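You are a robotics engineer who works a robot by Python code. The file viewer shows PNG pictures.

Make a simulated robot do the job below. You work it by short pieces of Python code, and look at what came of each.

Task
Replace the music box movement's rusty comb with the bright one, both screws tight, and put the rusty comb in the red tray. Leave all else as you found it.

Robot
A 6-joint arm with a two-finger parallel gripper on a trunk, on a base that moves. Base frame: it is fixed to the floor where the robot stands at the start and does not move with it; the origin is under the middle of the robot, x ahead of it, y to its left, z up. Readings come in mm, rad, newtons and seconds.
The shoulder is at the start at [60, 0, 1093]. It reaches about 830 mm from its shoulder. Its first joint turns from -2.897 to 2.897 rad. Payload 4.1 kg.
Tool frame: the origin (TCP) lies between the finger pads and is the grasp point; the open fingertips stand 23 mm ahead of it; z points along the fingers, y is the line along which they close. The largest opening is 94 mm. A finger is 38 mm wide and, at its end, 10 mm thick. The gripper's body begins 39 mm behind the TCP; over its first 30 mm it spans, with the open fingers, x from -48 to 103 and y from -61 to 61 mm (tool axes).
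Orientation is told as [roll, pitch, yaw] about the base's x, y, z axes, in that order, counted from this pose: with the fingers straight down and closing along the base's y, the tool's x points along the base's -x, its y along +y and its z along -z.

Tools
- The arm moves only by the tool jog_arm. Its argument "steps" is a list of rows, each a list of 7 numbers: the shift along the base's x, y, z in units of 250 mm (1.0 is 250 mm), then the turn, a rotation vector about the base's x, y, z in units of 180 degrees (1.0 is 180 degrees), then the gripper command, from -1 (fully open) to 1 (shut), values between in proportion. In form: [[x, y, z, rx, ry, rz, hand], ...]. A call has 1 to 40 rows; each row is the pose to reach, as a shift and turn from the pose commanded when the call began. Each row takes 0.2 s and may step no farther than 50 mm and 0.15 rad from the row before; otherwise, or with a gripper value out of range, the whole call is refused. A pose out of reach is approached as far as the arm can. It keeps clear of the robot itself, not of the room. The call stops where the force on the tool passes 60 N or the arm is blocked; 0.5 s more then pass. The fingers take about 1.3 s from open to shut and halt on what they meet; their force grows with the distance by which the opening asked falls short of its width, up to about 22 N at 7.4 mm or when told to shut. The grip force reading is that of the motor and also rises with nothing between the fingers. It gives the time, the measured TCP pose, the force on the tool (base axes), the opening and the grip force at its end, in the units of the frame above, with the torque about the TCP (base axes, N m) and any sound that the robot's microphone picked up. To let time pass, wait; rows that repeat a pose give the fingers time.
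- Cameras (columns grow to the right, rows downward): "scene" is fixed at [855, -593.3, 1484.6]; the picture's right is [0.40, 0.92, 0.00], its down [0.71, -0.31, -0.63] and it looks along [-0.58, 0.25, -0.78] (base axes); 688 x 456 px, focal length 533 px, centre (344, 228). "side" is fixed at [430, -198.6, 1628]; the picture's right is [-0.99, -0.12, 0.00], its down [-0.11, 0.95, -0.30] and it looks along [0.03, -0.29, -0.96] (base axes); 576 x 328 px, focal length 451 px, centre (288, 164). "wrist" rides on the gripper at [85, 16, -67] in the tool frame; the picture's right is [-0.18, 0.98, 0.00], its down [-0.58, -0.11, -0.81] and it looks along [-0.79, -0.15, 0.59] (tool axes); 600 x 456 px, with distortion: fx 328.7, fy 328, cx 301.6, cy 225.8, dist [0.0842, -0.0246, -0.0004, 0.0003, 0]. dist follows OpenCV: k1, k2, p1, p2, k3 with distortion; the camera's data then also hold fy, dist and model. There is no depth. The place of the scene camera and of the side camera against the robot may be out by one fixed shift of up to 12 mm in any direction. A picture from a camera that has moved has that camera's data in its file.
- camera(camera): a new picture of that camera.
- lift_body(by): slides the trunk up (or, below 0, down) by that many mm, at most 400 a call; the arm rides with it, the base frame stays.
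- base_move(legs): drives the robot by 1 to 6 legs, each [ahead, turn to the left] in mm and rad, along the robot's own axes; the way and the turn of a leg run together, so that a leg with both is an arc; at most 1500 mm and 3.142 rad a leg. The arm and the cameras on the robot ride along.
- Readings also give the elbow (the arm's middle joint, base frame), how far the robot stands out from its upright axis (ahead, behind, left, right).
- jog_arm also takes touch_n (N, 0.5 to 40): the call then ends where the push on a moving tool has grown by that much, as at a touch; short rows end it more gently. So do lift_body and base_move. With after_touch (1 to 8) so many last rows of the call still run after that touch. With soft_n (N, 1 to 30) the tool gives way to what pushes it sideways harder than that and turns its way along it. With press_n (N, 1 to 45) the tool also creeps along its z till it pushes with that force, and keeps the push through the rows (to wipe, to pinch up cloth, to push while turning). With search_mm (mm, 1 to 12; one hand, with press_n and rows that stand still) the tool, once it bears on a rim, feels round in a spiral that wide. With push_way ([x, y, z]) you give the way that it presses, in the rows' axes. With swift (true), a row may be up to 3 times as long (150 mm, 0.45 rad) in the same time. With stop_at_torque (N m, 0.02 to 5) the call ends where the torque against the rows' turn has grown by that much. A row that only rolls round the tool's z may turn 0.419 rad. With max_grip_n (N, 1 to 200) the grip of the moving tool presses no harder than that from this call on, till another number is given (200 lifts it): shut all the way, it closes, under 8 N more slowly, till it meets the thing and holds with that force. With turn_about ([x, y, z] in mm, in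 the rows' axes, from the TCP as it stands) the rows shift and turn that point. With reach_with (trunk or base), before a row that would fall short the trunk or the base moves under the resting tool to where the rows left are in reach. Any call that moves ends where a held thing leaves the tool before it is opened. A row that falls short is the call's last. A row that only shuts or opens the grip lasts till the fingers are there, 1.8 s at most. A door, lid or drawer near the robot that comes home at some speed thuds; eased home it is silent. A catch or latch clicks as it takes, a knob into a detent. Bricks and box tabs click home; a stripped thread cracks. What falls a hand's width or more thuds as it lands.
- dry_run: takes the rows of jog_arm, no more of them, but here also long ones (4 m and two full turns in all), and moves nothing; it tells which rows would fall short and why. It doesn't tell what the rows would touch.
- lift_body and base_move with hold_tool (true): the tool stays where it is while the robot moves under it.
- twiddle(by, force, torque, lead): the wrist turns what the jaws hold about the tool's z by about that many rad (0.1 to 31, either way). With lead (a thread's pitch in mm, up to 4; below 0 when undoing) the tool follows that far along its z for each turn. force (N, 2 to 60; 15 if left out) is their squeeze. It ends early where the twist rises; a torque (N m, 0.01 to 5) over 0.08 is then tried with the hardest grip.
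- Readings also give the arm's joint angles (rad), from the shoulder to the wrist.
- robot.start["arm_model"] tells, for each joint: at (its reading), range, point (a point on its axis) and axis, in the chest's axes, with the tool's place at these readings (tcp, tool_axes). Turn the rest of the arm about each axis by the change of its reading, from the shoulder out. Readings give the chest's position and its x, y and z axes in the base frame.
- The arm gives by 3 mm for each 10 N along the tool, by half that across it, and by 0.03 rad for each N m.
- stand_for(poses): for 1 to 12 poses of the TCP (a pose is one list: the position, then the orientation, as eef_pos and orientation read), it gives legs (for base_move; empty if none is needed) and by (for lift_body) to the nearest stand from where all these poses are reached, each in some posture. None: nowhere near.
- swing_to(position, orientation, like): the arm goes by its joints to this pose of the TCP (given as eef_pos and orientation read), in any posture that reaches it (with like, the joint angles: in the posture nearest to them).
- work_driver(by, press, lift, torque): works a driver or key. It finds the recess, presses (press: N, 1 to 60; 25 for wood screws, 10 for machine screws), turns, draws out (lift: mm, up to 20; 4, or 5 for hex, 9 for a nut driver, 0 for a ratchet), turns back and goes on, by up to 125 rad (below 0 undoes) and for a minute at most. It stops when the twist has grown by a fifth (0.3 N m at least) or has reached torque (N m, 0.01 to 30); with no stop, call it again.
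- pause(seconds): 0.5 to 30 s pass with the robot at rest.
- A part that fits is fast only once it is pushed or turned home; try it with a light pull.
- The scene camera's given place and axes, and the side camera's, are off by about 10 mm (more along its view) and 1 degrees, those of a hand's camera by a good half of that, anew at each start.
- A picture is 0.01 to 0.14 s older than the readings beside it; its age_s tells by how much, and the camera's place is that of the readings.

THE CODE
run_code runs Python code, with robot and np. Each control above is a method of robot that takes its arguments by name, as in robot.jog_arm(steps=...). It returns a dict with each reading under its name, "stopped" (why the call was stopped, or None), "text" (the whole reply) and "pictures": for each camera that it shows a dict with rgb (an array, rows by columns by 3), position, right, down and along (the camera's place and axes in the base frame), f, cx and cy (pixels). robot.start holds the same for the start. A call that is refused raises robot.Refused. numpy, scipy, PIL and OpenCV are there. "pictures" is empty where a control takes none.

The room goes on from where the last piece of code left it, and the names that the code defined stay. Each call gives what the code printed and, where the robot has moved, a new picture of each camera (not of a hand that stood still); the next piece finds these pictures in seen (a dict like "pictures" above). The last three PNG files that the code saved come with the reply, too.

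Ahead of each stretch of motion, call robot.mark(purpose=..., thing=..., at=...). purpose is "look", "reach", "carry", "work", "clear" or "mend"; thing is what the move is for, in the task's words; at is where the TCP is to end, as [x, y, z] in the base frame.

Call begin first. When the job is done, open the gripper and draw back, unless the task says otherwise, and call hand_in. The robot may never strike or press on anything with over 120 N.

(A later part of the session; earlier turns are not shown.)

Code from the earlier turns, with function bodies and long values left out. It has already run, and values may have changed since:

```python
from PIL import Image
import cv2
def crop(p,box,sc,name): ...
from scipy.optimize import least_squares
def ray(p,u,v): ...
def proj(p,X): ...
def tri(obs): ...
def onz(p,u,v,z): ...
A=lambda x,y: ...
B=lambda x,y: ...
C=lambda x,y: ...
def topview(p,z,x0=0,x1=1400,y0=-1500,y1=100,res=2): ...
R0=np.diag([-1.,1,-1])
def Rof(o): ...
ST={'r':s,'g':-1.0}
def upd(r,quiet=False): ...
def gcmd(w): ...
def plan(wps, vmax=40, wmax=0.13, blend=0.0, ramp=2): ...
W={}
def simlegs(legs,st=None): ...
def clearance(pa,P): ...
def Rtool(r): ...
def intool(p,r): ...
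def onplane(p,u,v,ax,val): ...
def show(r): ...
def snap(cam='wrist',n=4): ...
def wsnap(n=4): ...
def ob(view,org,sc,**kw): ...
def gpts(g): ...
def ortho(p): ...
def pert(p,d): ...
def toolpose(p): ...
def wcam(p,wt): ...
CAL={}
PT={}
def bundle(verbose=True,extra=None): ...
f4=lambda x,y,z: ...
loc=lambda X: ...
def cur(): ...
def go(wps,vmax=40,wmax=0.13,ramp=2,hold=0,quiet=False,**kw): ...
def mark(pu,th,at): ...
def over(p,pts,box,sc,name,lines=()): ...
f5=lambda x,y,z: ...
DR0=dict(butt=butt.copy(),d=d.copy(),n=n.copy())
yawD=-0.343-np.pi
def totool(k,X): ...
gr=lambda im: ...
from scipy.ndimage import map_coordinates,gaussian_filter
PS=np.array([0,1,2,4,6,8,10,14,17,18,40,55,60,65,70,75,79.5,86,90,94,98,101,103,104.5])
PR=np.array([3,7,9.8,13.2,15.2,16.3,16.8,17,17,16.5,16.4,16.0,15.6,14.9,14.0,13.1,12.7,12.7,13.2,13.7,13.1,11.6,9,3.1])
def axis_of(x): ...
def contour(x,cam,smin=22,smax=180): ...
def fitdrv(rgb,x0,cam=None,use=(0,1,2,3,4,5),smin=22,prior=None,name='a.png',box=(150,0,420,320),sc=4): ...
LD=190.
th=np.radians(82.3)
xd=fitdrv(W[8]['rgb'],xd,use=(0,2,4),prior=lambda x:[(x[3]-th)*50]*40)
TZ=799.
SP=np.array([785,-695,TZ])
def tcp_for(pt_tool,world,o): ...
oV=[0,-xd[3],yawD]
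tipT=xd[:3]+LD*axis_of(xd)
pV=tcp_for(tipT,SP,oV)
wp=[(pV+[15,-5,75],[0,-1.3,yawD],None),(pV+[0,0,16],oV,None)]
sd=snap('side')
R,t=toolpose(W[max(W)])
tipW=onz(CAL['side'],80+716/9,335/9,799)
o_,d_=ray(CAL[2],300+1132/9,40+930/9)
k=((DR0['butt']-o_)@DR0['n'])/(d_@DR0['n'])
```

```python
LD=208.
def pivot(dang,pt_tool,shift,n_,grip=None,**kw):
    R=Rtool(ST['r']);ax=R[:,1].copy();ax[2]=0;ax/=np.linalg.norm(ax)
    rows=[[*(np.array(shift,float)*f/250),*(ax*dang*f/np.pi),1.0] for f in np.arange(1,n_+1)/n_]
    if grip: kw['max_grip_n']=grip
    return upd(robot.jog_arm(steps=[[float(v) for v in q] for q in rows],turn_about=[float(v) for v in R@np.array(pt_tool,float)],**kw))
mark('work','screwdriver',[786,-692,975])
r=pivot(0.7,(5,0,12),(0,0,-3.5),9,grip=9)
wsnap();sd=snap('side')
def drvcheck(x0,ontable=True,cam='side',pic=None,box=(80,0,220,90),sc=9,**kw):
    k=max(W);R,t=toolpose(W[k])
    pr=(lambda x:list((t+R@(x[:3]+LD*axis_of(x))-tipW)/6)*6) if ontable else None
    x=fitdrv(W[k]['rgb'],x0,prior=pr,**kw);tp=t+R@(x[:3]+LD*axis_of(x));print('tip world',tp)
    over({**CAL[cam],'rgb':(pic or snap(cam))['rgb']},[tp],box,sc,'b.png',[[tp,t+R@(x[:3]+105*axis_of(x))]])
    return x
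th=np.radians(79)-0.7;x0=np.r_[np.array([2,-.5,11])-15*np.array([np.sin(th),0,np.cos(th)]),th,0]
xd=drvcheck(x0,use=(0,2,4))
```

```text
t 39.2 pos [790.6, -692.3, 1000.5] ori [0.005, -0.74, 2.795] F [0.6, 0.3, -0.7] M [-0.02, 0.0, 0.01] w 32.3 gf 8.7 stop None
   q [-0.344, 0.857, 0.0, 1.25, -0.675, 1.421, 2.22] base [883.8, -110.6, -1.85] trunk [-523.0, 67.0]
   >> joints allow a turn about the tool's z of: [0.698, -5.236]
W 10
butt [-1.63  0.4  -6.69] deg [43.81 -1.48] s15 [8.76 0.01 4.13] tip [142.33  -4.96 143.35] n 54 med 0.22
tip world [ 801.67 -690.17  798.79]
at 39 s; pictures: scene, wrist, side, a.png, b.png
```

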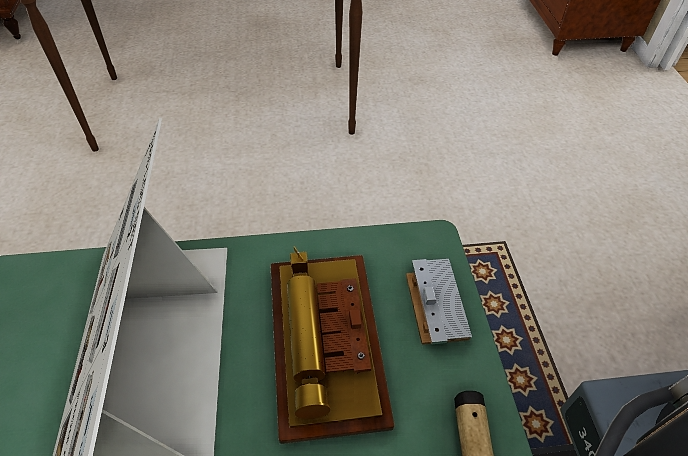

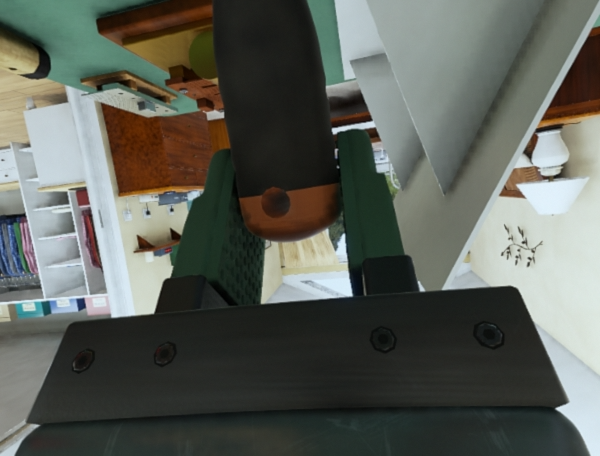

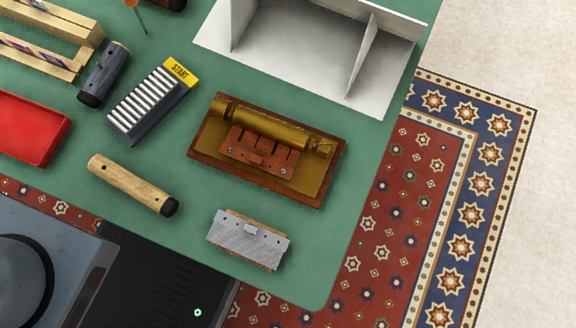

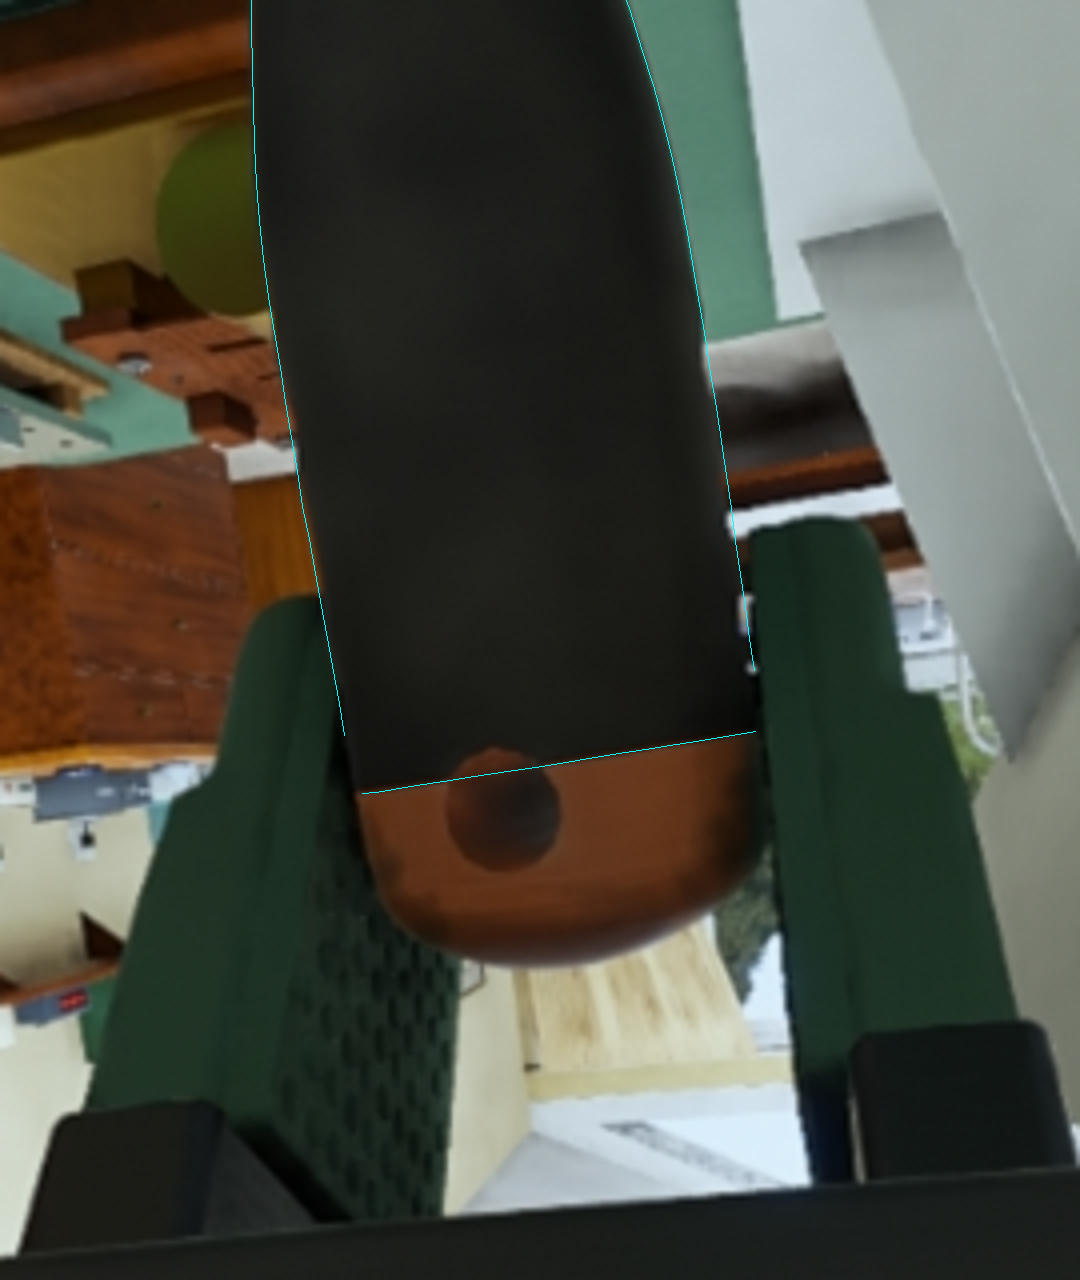

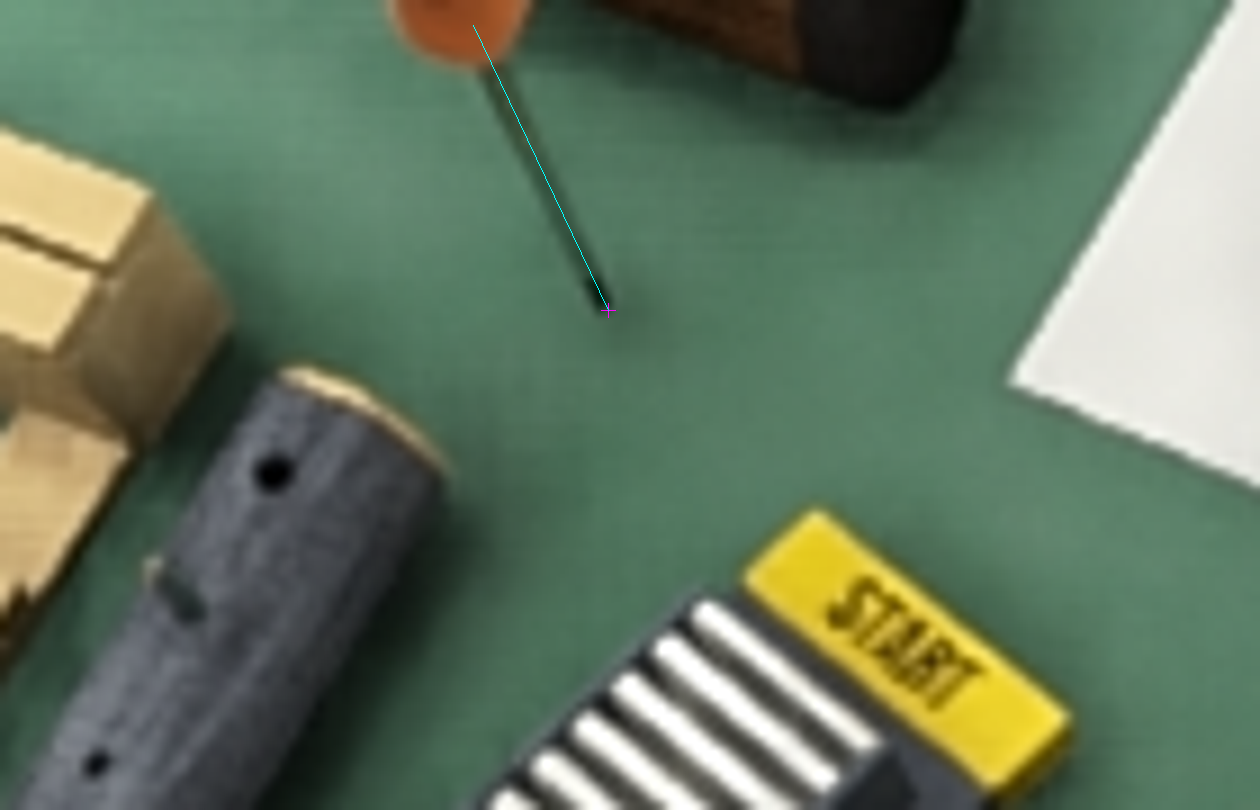

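```python
def pivot2(segs,pt_tool,grip=None,**kw):
    R=Rtool(ST['r']);ax=R[:,1].copy();ax[2]=0;ax/=np.linalg.norm(ax);rows=[];a0=0;s0=np.zeros(3)
    for dang,shift,n_ in segs:
        for f in np.arange(1,n_+1)/n_: rows.append([*((s0+np.array(shift,float)*f)/250),*(ax*(a0+dang*f)/np.pi),1.0])
        a0+=dang;s0=s0+shift
    if grip: kw['max_grip_n']=grip
    return upd(robot.jog_arm(steps=[[float(v) for v in q] for q in rows],turn_about=[float(v) for v in R@np.array(pt_tool,float)],**kw))
mark('work','screwdriver',[790,-692,972])
r=pivot2([(0,(2,-0.7,-22),6),(0.33,(1,-0.3,-4),5)],(8,0,3),grip=6)
wsnap();tipW=np.array([802,-690,799.])
th=np.radians(44)-0.33;x0=np.r_[np.array([8,0,3])-40*np.array([np.sin(th),0,np.cos(th)]),th,0]
xd=drvcheck(x0,use=(0,2,4,5),smin=40)
```

```text
t 42.0 pos [791.6, -692.0, 974.2] ori [0.001, -0.41, 2.798] F [-0.1, 0.4, 6.3] M [0.19, -0.05, 0.03] w 32.5 gf 6.4 stop None
   q [-0.265, 0.791, 0.0, 1.353, -0.422, 1.171, 2.101] base [883.8, -110.6, -1.85] trunk [-523.0, 67.0]
   >> joints allow a turn about the tool's z of: [0.873, -5.061]
W 11
butt [ -7.34   1.43 -33.91] deg [24.65 -1.55] s15 [ -1.08   1.02 -20.28] tip [ 79.37  -4.19 155.08] n 53 med 0.46
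tip world [ 803.51 -691.93  801.75]
at 42 s; pictures: scene, wrist, side, a.png, b.png
```

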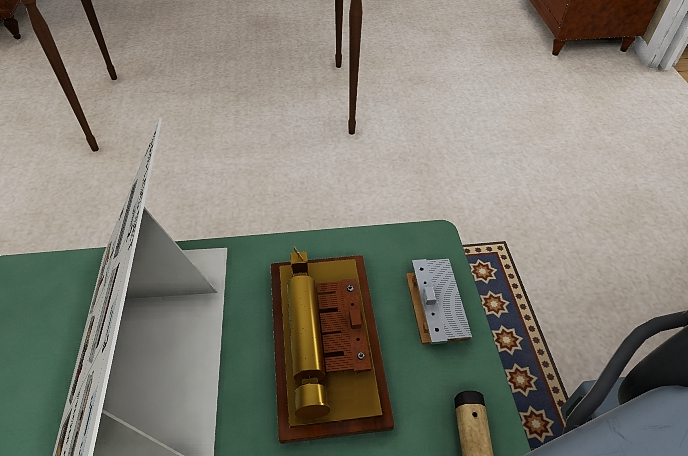

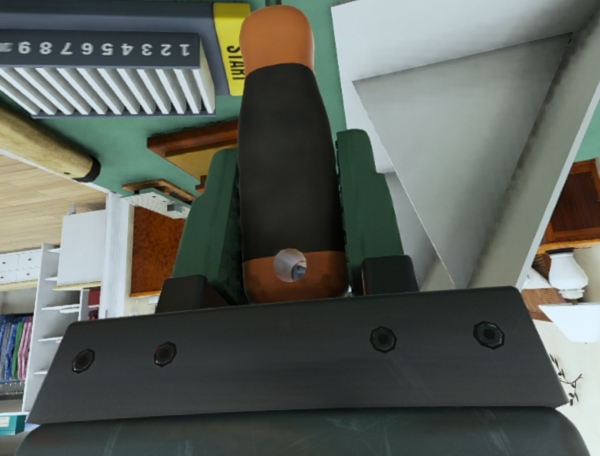

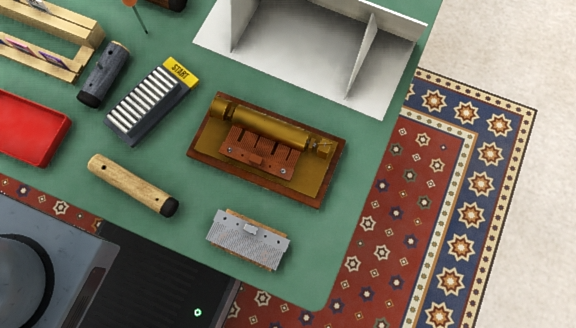

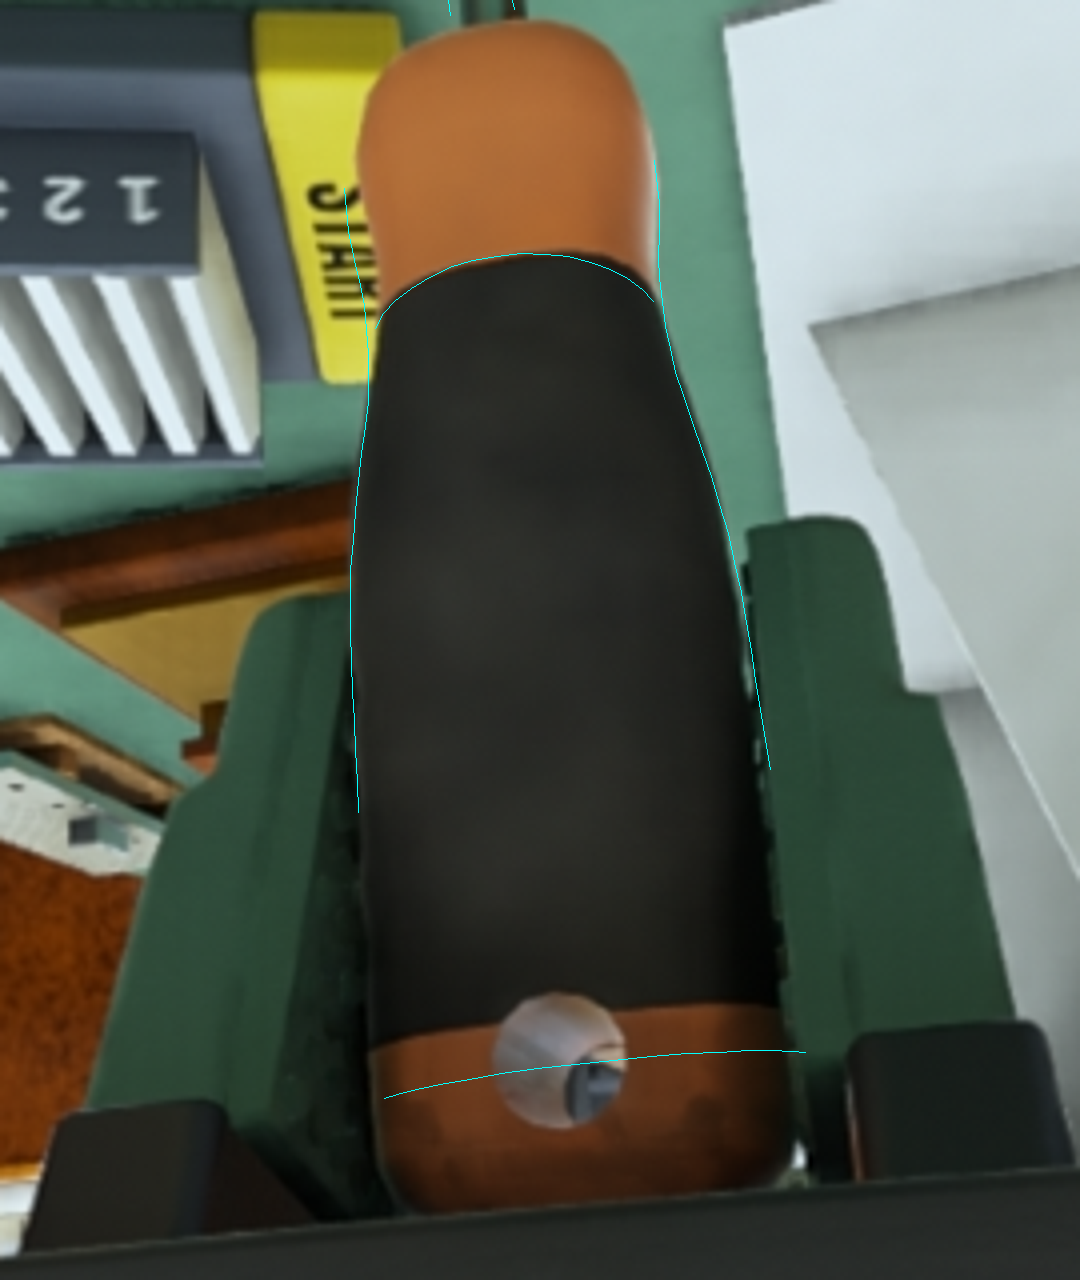

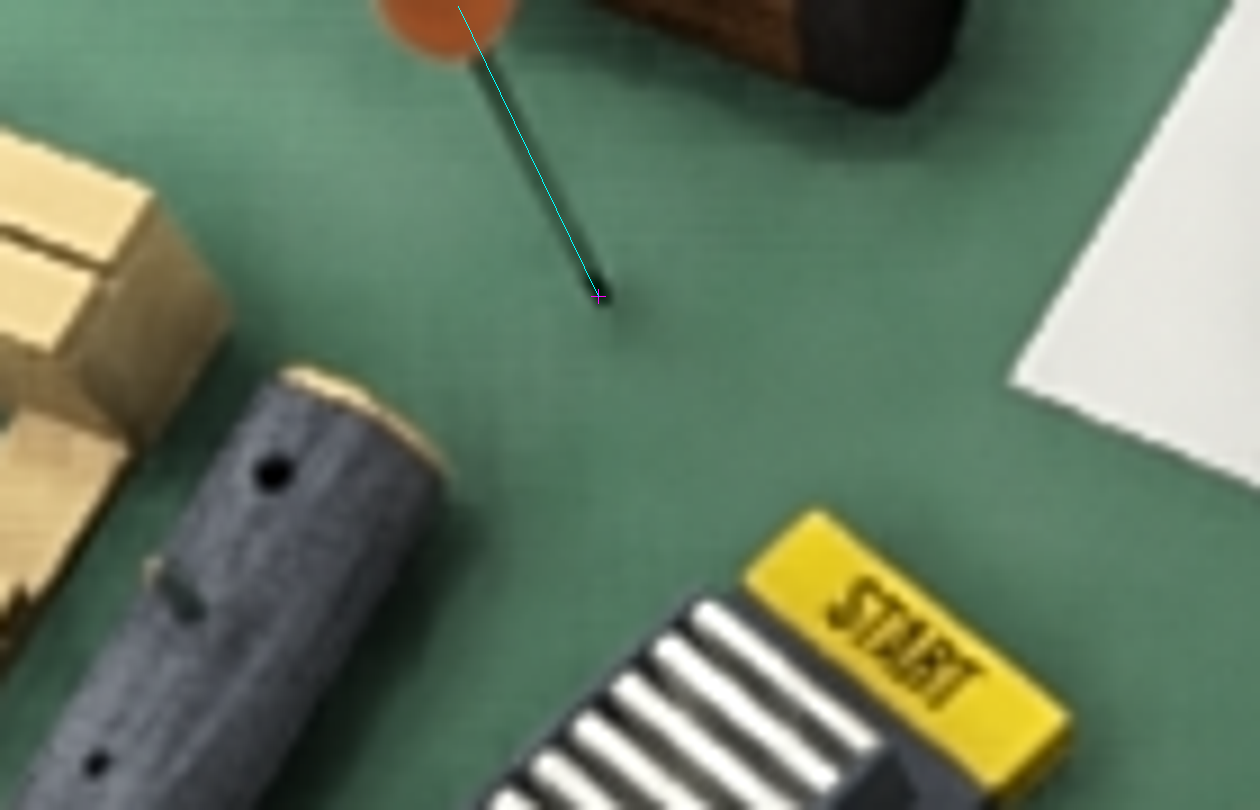

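```python
def ringfit(k,rear,front,tipw=None,x0=None):
    R,t=toolpose(W[k]);wt=CAL['wt'];c=lambda q:np.array([150+q[0]/4,q[1]/4])
    def res(x):
        b=x[:3];a=axis_of(x);v=wt['position']-b;e1=v-(v@a)*a;D=np.linalg.norm(e1);e1/=D;e2=np.cross(a,e1);o=[]
        for s_,r_,uv in((17.0,17.0,rear),(79.3,12.7,front)):
            if uv is None: continue
            for sg,q in zip((-1,1),uv): o+=list((proj(wt,b+s_*a+r_*(r_/D*e1+sg*np.sqrt(1-(r_/D)**2)*e2))-c(q))/.7)
        o+=list((t+R@(b+LD*a)-tipw)/3)
        return o
    so=least_squares(res,xd,x_scale=[1,1,1,.01,.01]);x=so.x;a=axis_of(x)
    print('butt',x[:3],np.degrees(x[3:]),'s17',x[:3]+17*a,'at z=0',x[:3]-x[2]/a[2]*a,'res',so.fun);return x
tipW=onz(CAL['side'],80+605/9,304/9,799);print(tipW)
x10=ringfit(10,((358,793),(765,730)),None,tipW)
x11=ringfit(11,((368,1052),(785,1005)),((378,318),(660,305)),tipW)
x9=ringfit(9,((383,815),(765,740)),None,np.array([775.4,-686.6,799]))
xd=drvcheck(x11,use=(0,2,4,5),smin=50)
```

```text
[ 802.65 -691.59  799.  ]
butt [-4.16 -0.1  -3.78] [45.25 -1.01] s17 [ 7.92 -0.4   8.19] at z=0 [-0.34 -0.2   0.  ] res [ 0.    0.04 -0.01 -0.02 -0.03 -0.06 -0.16]
butt [-10.94  -1.12 -26.44] [27.57  0.15] s17 [ -3.07  -1.07 -11.37] at z=0 [ 2.87 -1.04  0.  ] res [-0.5  -2.48  1.1   1.32 -1.94  1.91  1.1  -0.54  1.24 -1.74 -0.75]
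butt [-12.29  -1.12   8.43] [78.54  2.03] s17 [ 4.36 -0.52 11.81] at z=0 [-53.9   -2.63   0.  ] res [-0.13  0.56  0.11 -0.65 -0.61 -1.34  1.57]
butt [ -7.23   0.35 -30.36] deg [23.86 -0.95] s15 [ -1.16   0.11 -16.64] tip [ 76.89  -3.1  159.84] n 53 med 0.38
tip world [ 799.22 -691.56  798.37]
at 42 s; pictures: a.png, b.png
```

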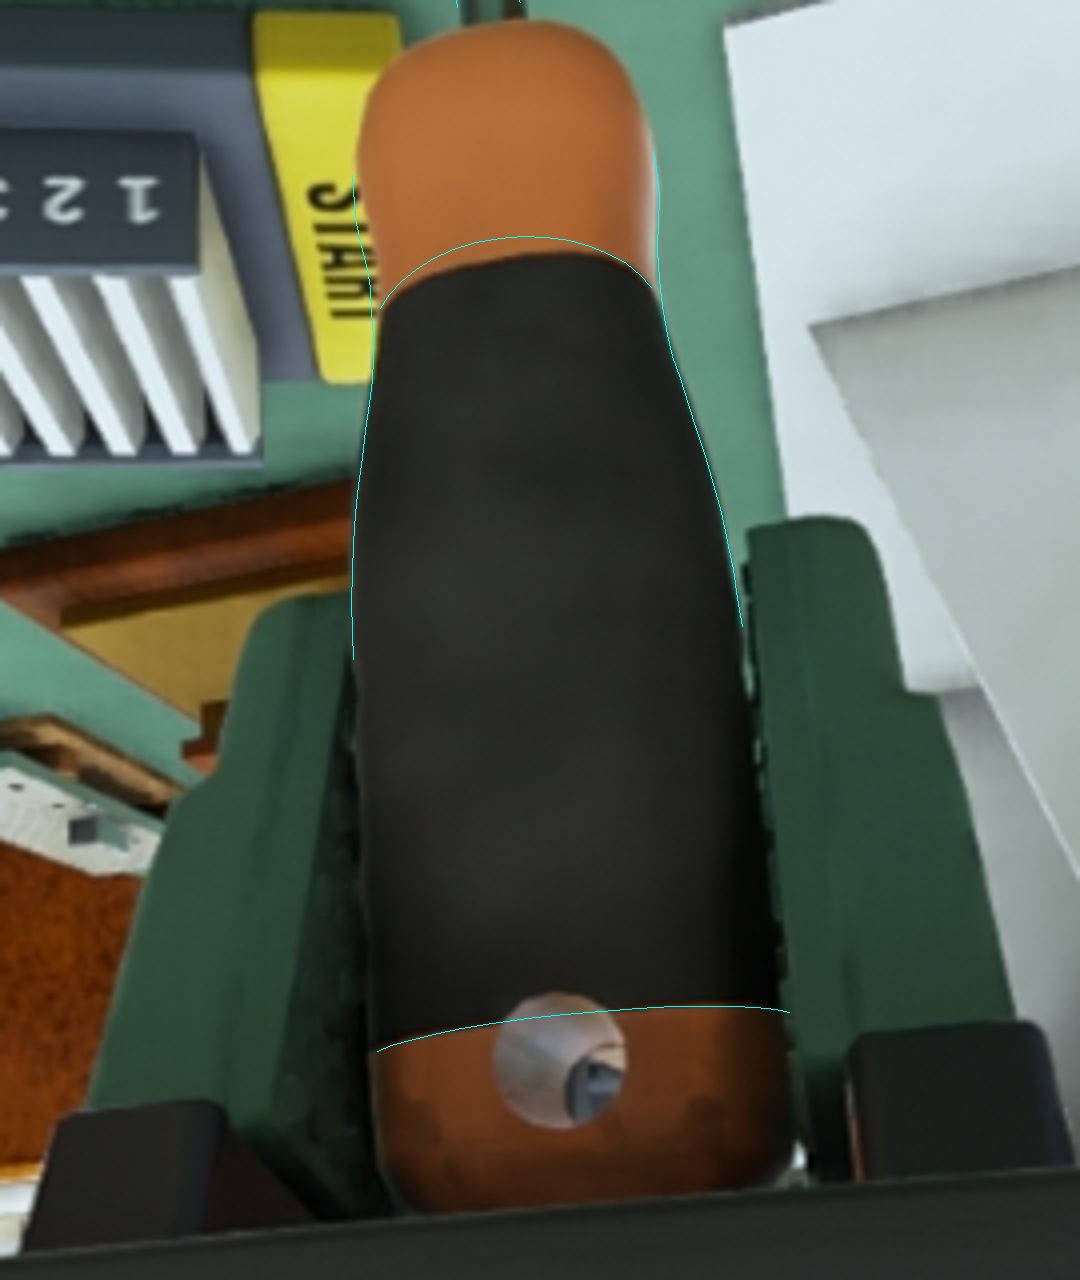

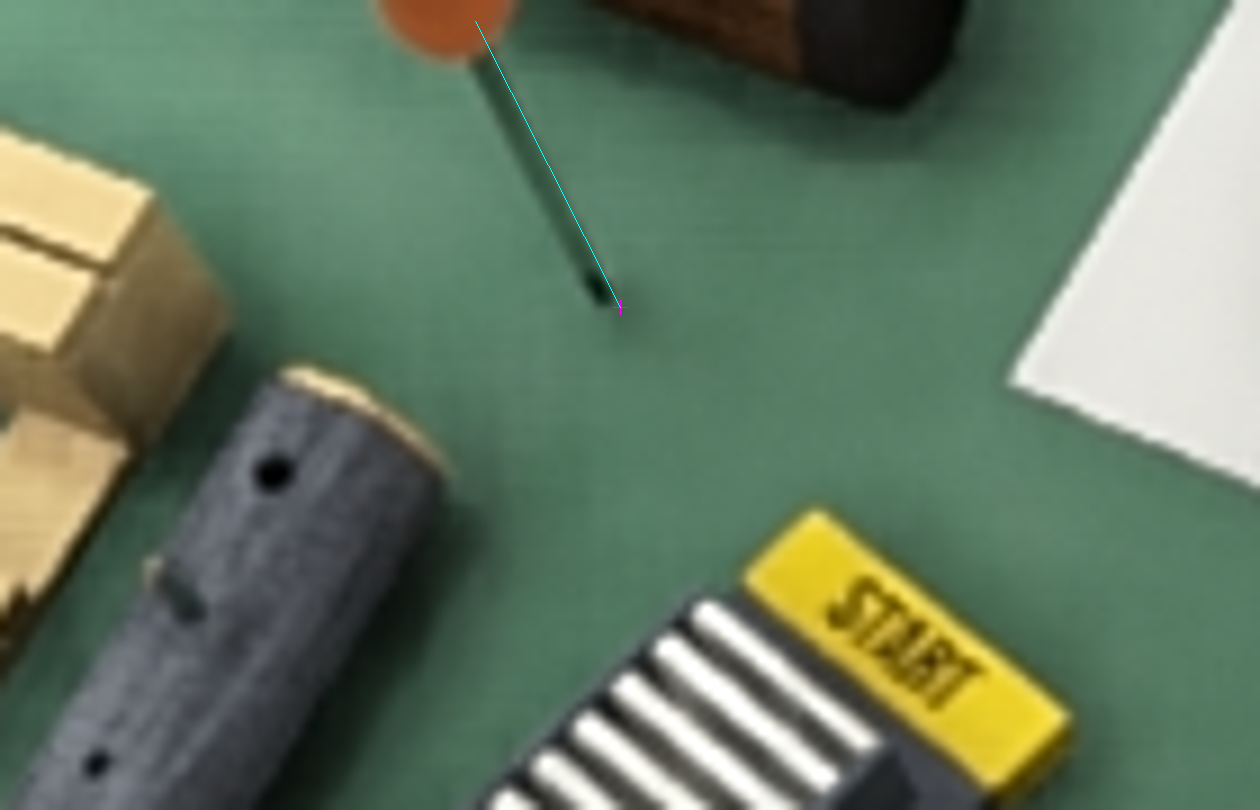

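```python
mark('work','screwdriver',[796,-692,966])
r=pivot2([(0,(0,0,-4),2),(0.25,(2,0,-5),5)],(7.5,0,7),grip=4)
wsnap()
th=np.radians(25)-0.25;x0=np.r_[np.array([7.5,0,7])-47*np.array([np.sin(th),0,np.cos(th)]),th,0]
xd=drvcheck(x0,use=(0,1,2,3,4,5),smin=55)
```

```text
t 43.8 pos [790.6, -692.6, 965.9] ori [-0.004, -0.161, 2.798] F [0.7, 1.7, 9.1] M [0.29, 0.0, 0.05] w 31.9 gf 3.8 stop None
   q [-0.19, 0.752, 0.0, 1.412, -0.18, 1.03, 1.92] base [883.8, -110.6, -1.85] trunk [-523.0, 67.0]
   >> joints allow a turn about the tool's z of: [1.047, -4.887]
W 12
butt [ -2.7   -0.41 -39.45] deg [10.31 -0.18] s15 [ -0.01  -0.46 -24.69] tip [ 34.54  -1.08 165.19] n 70 med 0.38
tip world [ 799.43 -692.47  798.69]
at 44 s; pictures: scene, wrist, side, a.png, b.png
```

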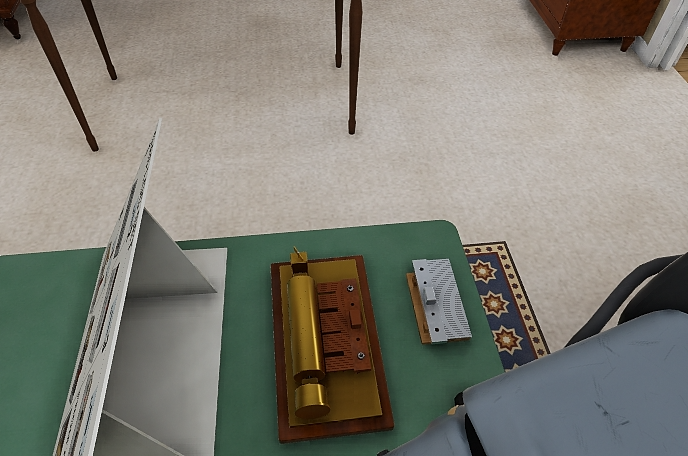

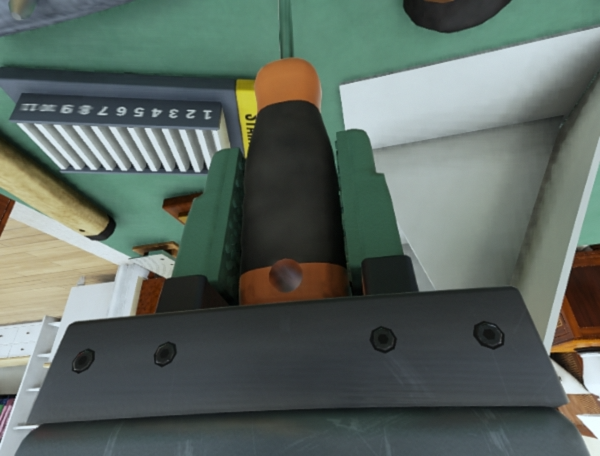

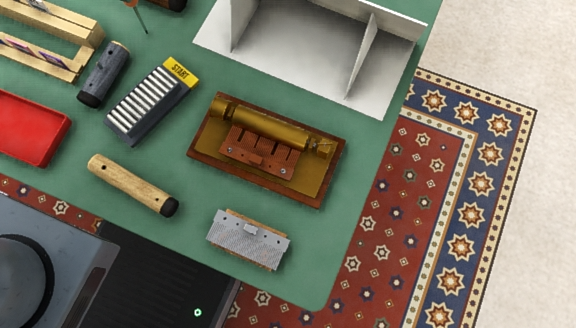

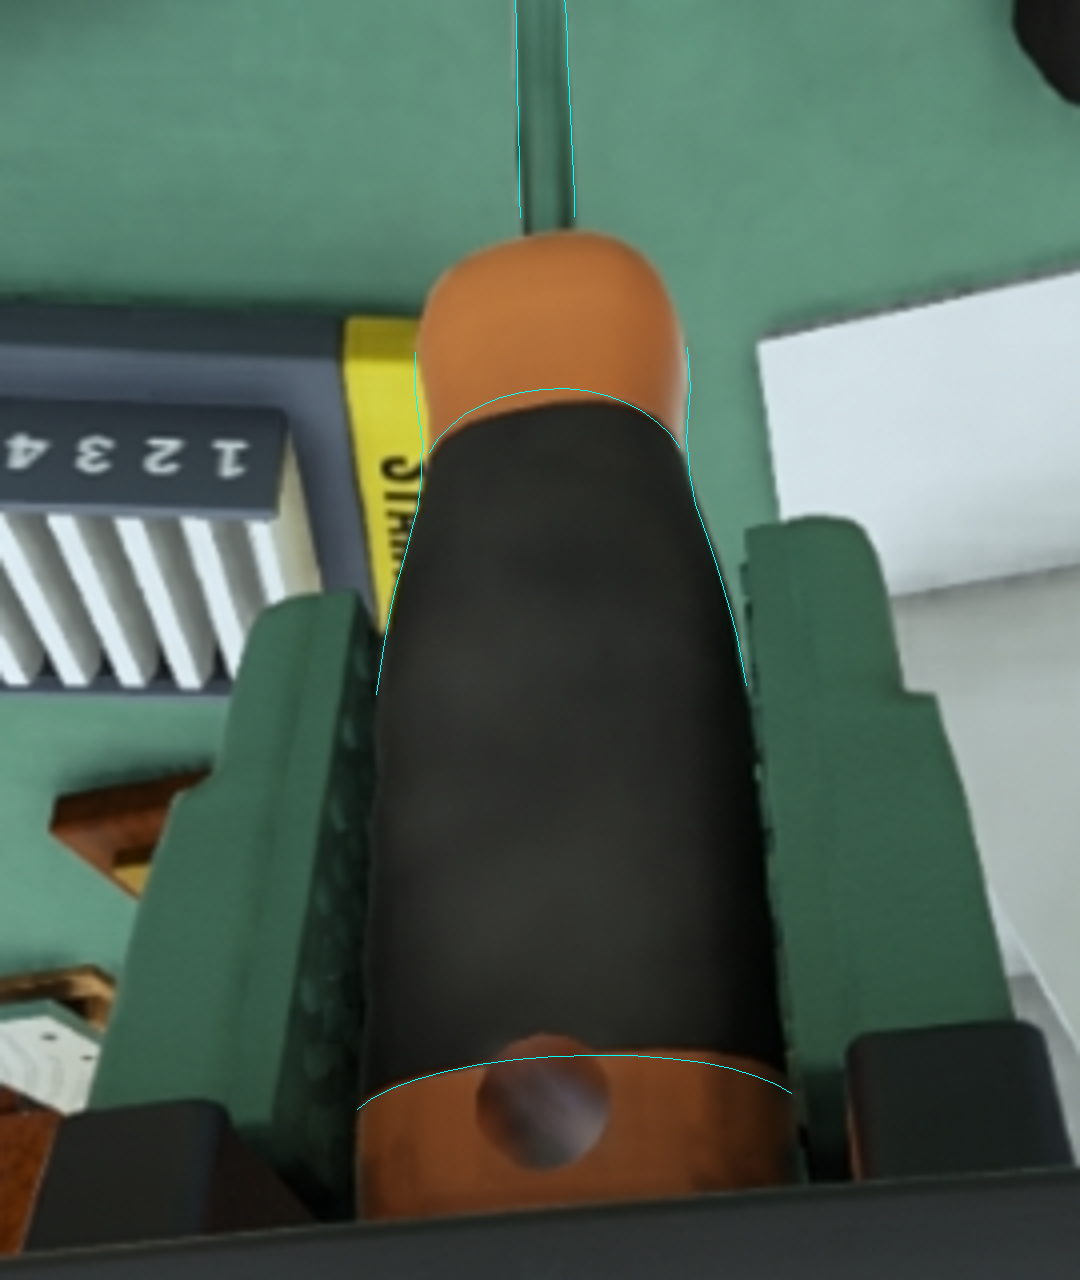

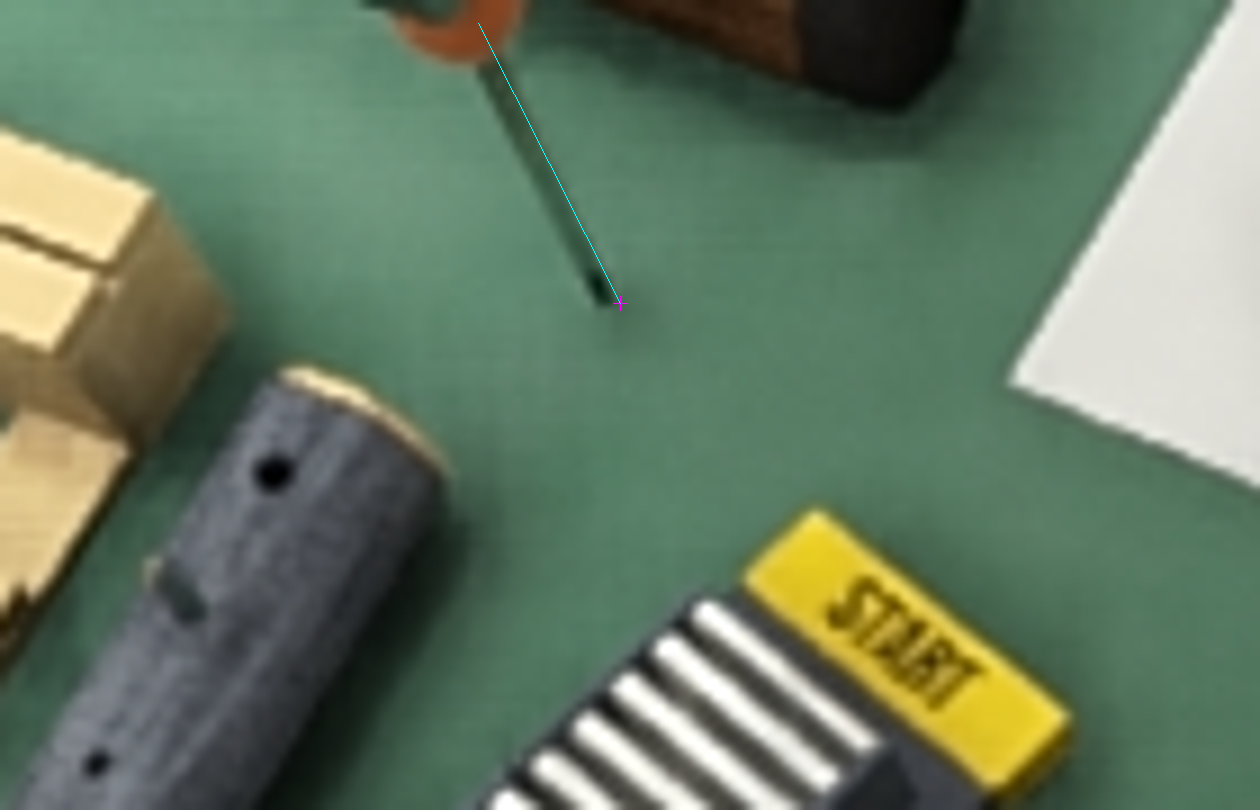

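```python
R,t=toolpose(W[12]);p0,o0=cur();print(t)
sh=np.array([800.7-t[0],-691.3-t[1],-1.5])
mark('work','screwdriver',p0+sh)
r=go([(p0+[0,0,-1.5],None,None),(p0+sh,[0,0,o0[2]],None)],vmax=3,wmax=0.05,ramp=0)
wsnap()
xd=drvcheck(np.array([-1,-.4,-39.4,0,0]),use=(0,1,2,3,4,5),smin=58)
```

```text
[ 791.47 -691.21  967.27]
t 45.1 pos [799.3, -691.9, 965.5] ori [0.004, 0.001, 2.801] F [0.1, 1.4, 8.7] M [0.14, 0.04, 0.01] w 31.8 gf 4.1 stop None
   q [-0.152, 0.724, 0.0, 1.457, 0.002, 0.956, 1.785] base [883.8, -110.6, -1.85] trunk [-523.0, 67.0]
   >> joints allow a turn about the tool's z of: [1.222, -4.712]
W 13
butt [  0.71  -0.27 -42.16] deg [-0.26  0.11] s15 [  0.64  -0.24 -27.16] tip [ -0.24   0.13 165.84] n 81 med 0.22
tip world [ 798.45 -691.37  797.88]
at 45 s; pictures: scene, wrist, side, a.png, b.png
```

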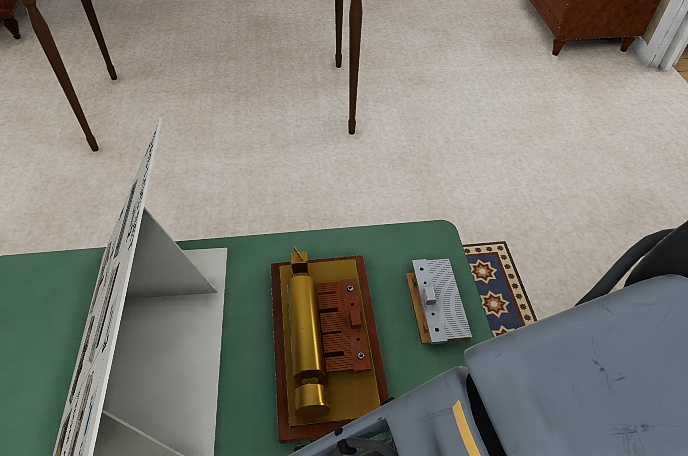

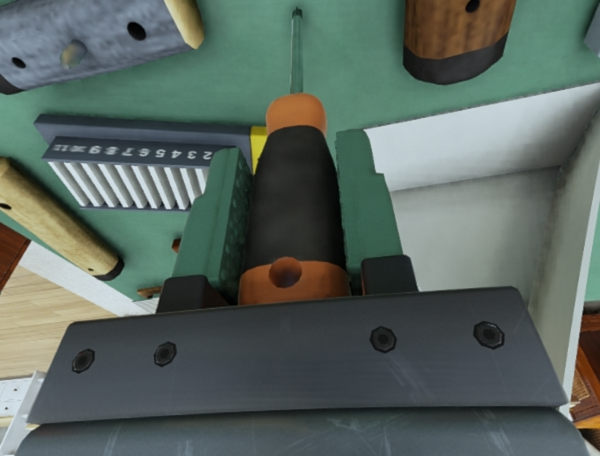

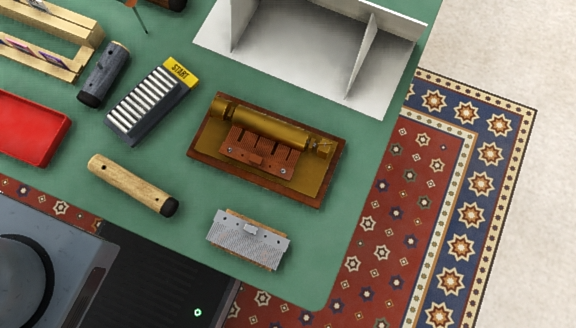

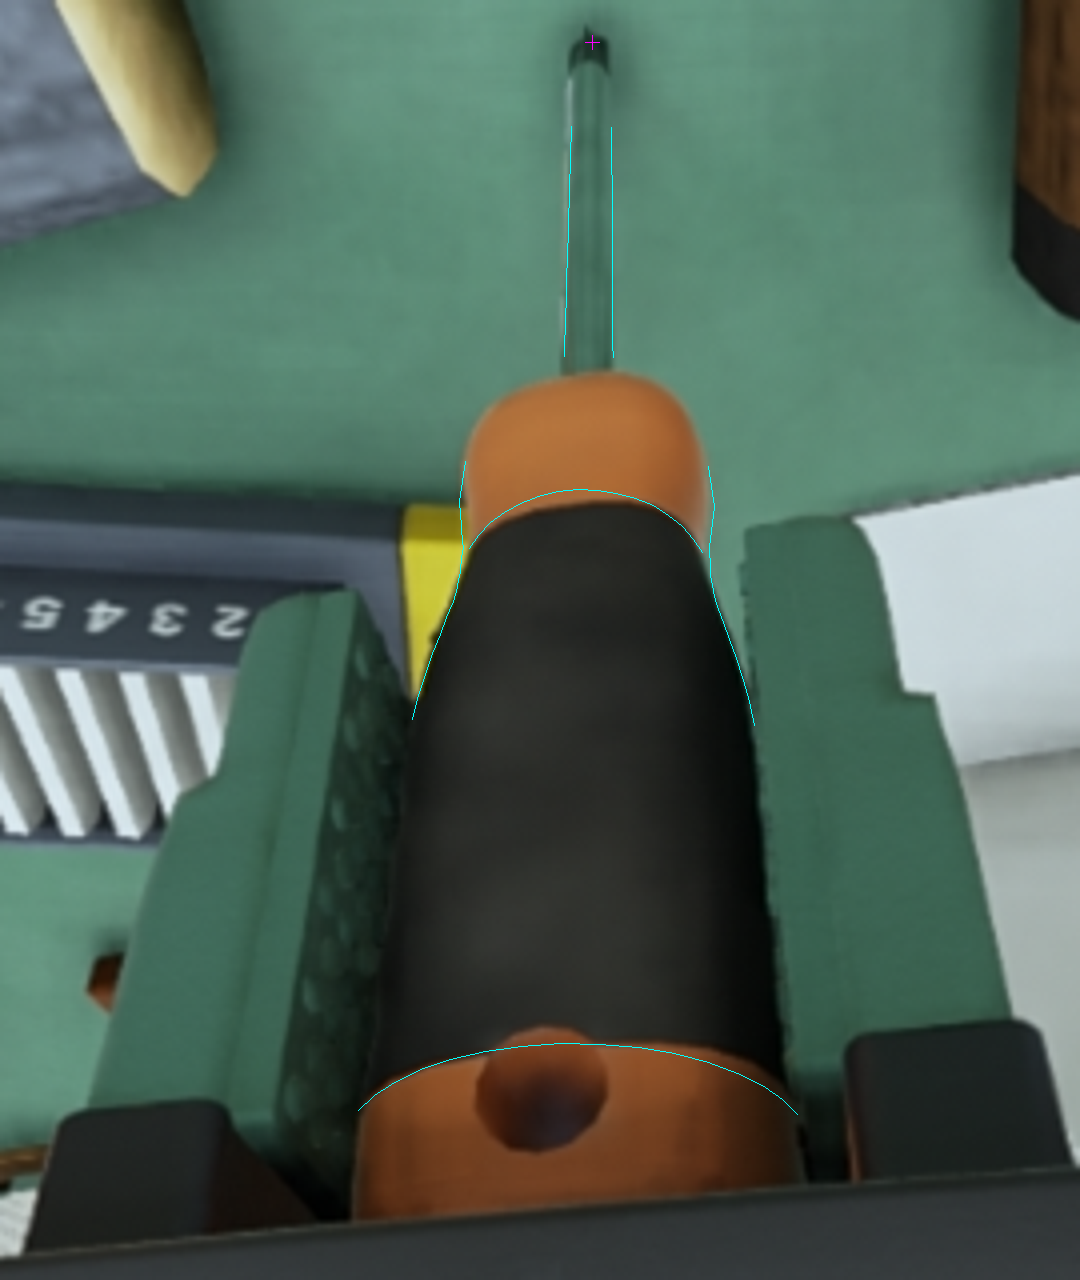

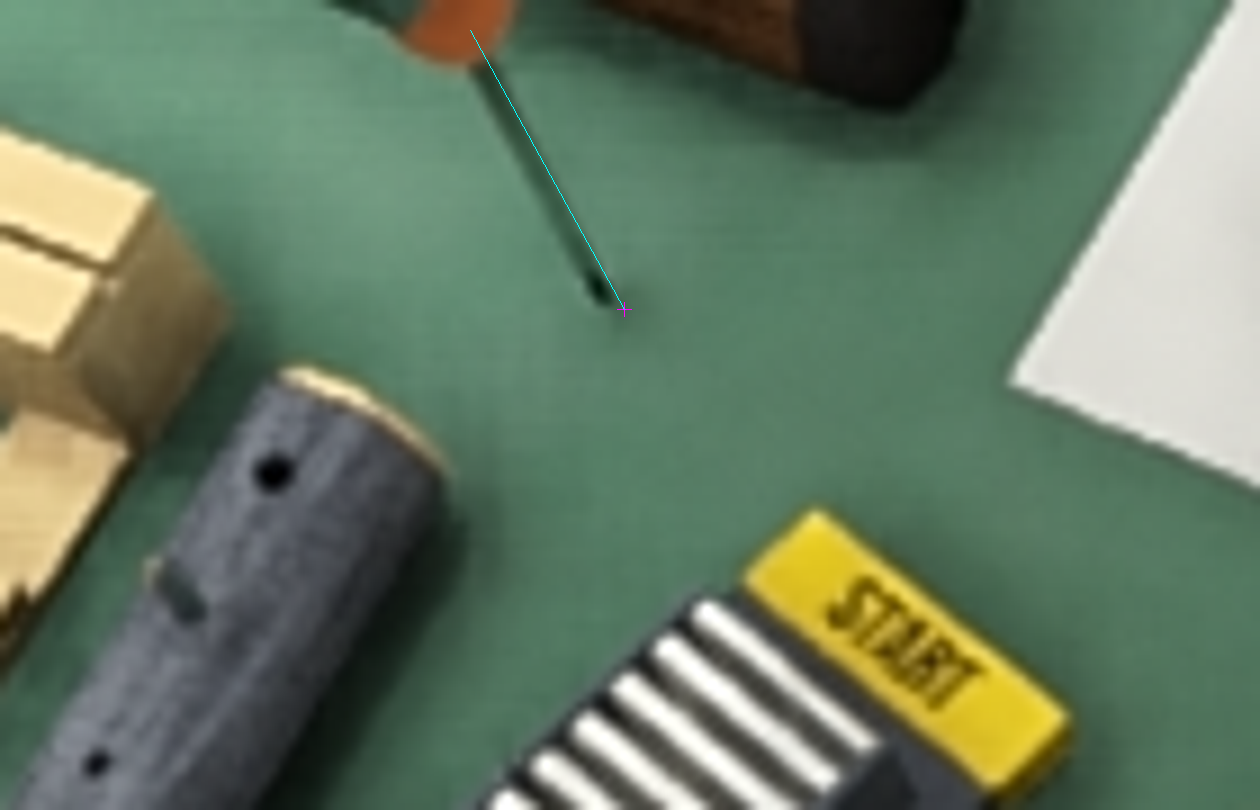

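```python
p0,o0=cur();TIP=np.array([1.5,-0.5,166.5])
oS=[0,0,o0[2]];tg=tcp_for(TIP,PT['s2']+[0,0,16],oS)
mark('carry','screwdriver',tg)
rows=[[0,0,0,0,0,0,1.0]]*3+plan([(p0+[0,0,115],oS,None),([tg[0]+30,tg[1]-30,p0[2]+115],None,None),(tg,None,None)],vmax=35)
r=upd(robot.jog_arm(steps=rows,max_grip_n=200))
wsnap();sd=snap('side');scn=snap('scene')
def tipview(S,name='a.png',extra=(),h=22,sc=14):
    k=max(W);R,t=toolpose(W[k]);ims=[];org=[]
    for p in(wcam(W[k],CAL['wt']),{**CAL['scene'],'rgb':scn['rgb']},{**CAL['side'],'rgb':sd['rgb']}):
        u,v=proj(p,S).round().astype(int);box=(u-h,max(v-h,0),u+h,max(v-h,0)+2*h);org.append((int(box[0]),int(box[1])))
        over(p,[S,t+R@TIP,*extra],box,sc,'/tmp/t.png');a=np.array(Image.open('/tmp/t.png'))
        crop(p,box,sc,'/tmp/t.png');ims.append(np.vstack([a,np.array(Image.open('/tmp/t.png'))]))
    Image.fromarray(np.hstack(ims)).save(name);print(org,'tip',t+R@TIP);return org
org=tipview(PT['s2'])
crop(W[max(W)],(100,0,500,200),4,'b.png')
```

```text
t 49.4 pos [582.1, -444.3, 1028.6] ori [0.002, 0.001, 2.801] F [1.2, -0.6, -0.2] M [0.03, -0.01, -0.02] w 31.6 gf 21.4 stop None
   q [0.518, 0.253, 0.0, 1.995, 0.003, 0.892, 1.114] base [883.8, -110.6, -1.85] trunk [-523.0, 67.0]
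   >> joints allow a turn about the tool's z of: [1.745, -4.014]
W 14
[(277, 0), (339, 334), (208, 128)] tip [ 584.09 -444.02  862.21]
at 49 s; pictures: scene, wrist, side, t.png, a.png, b.png
```

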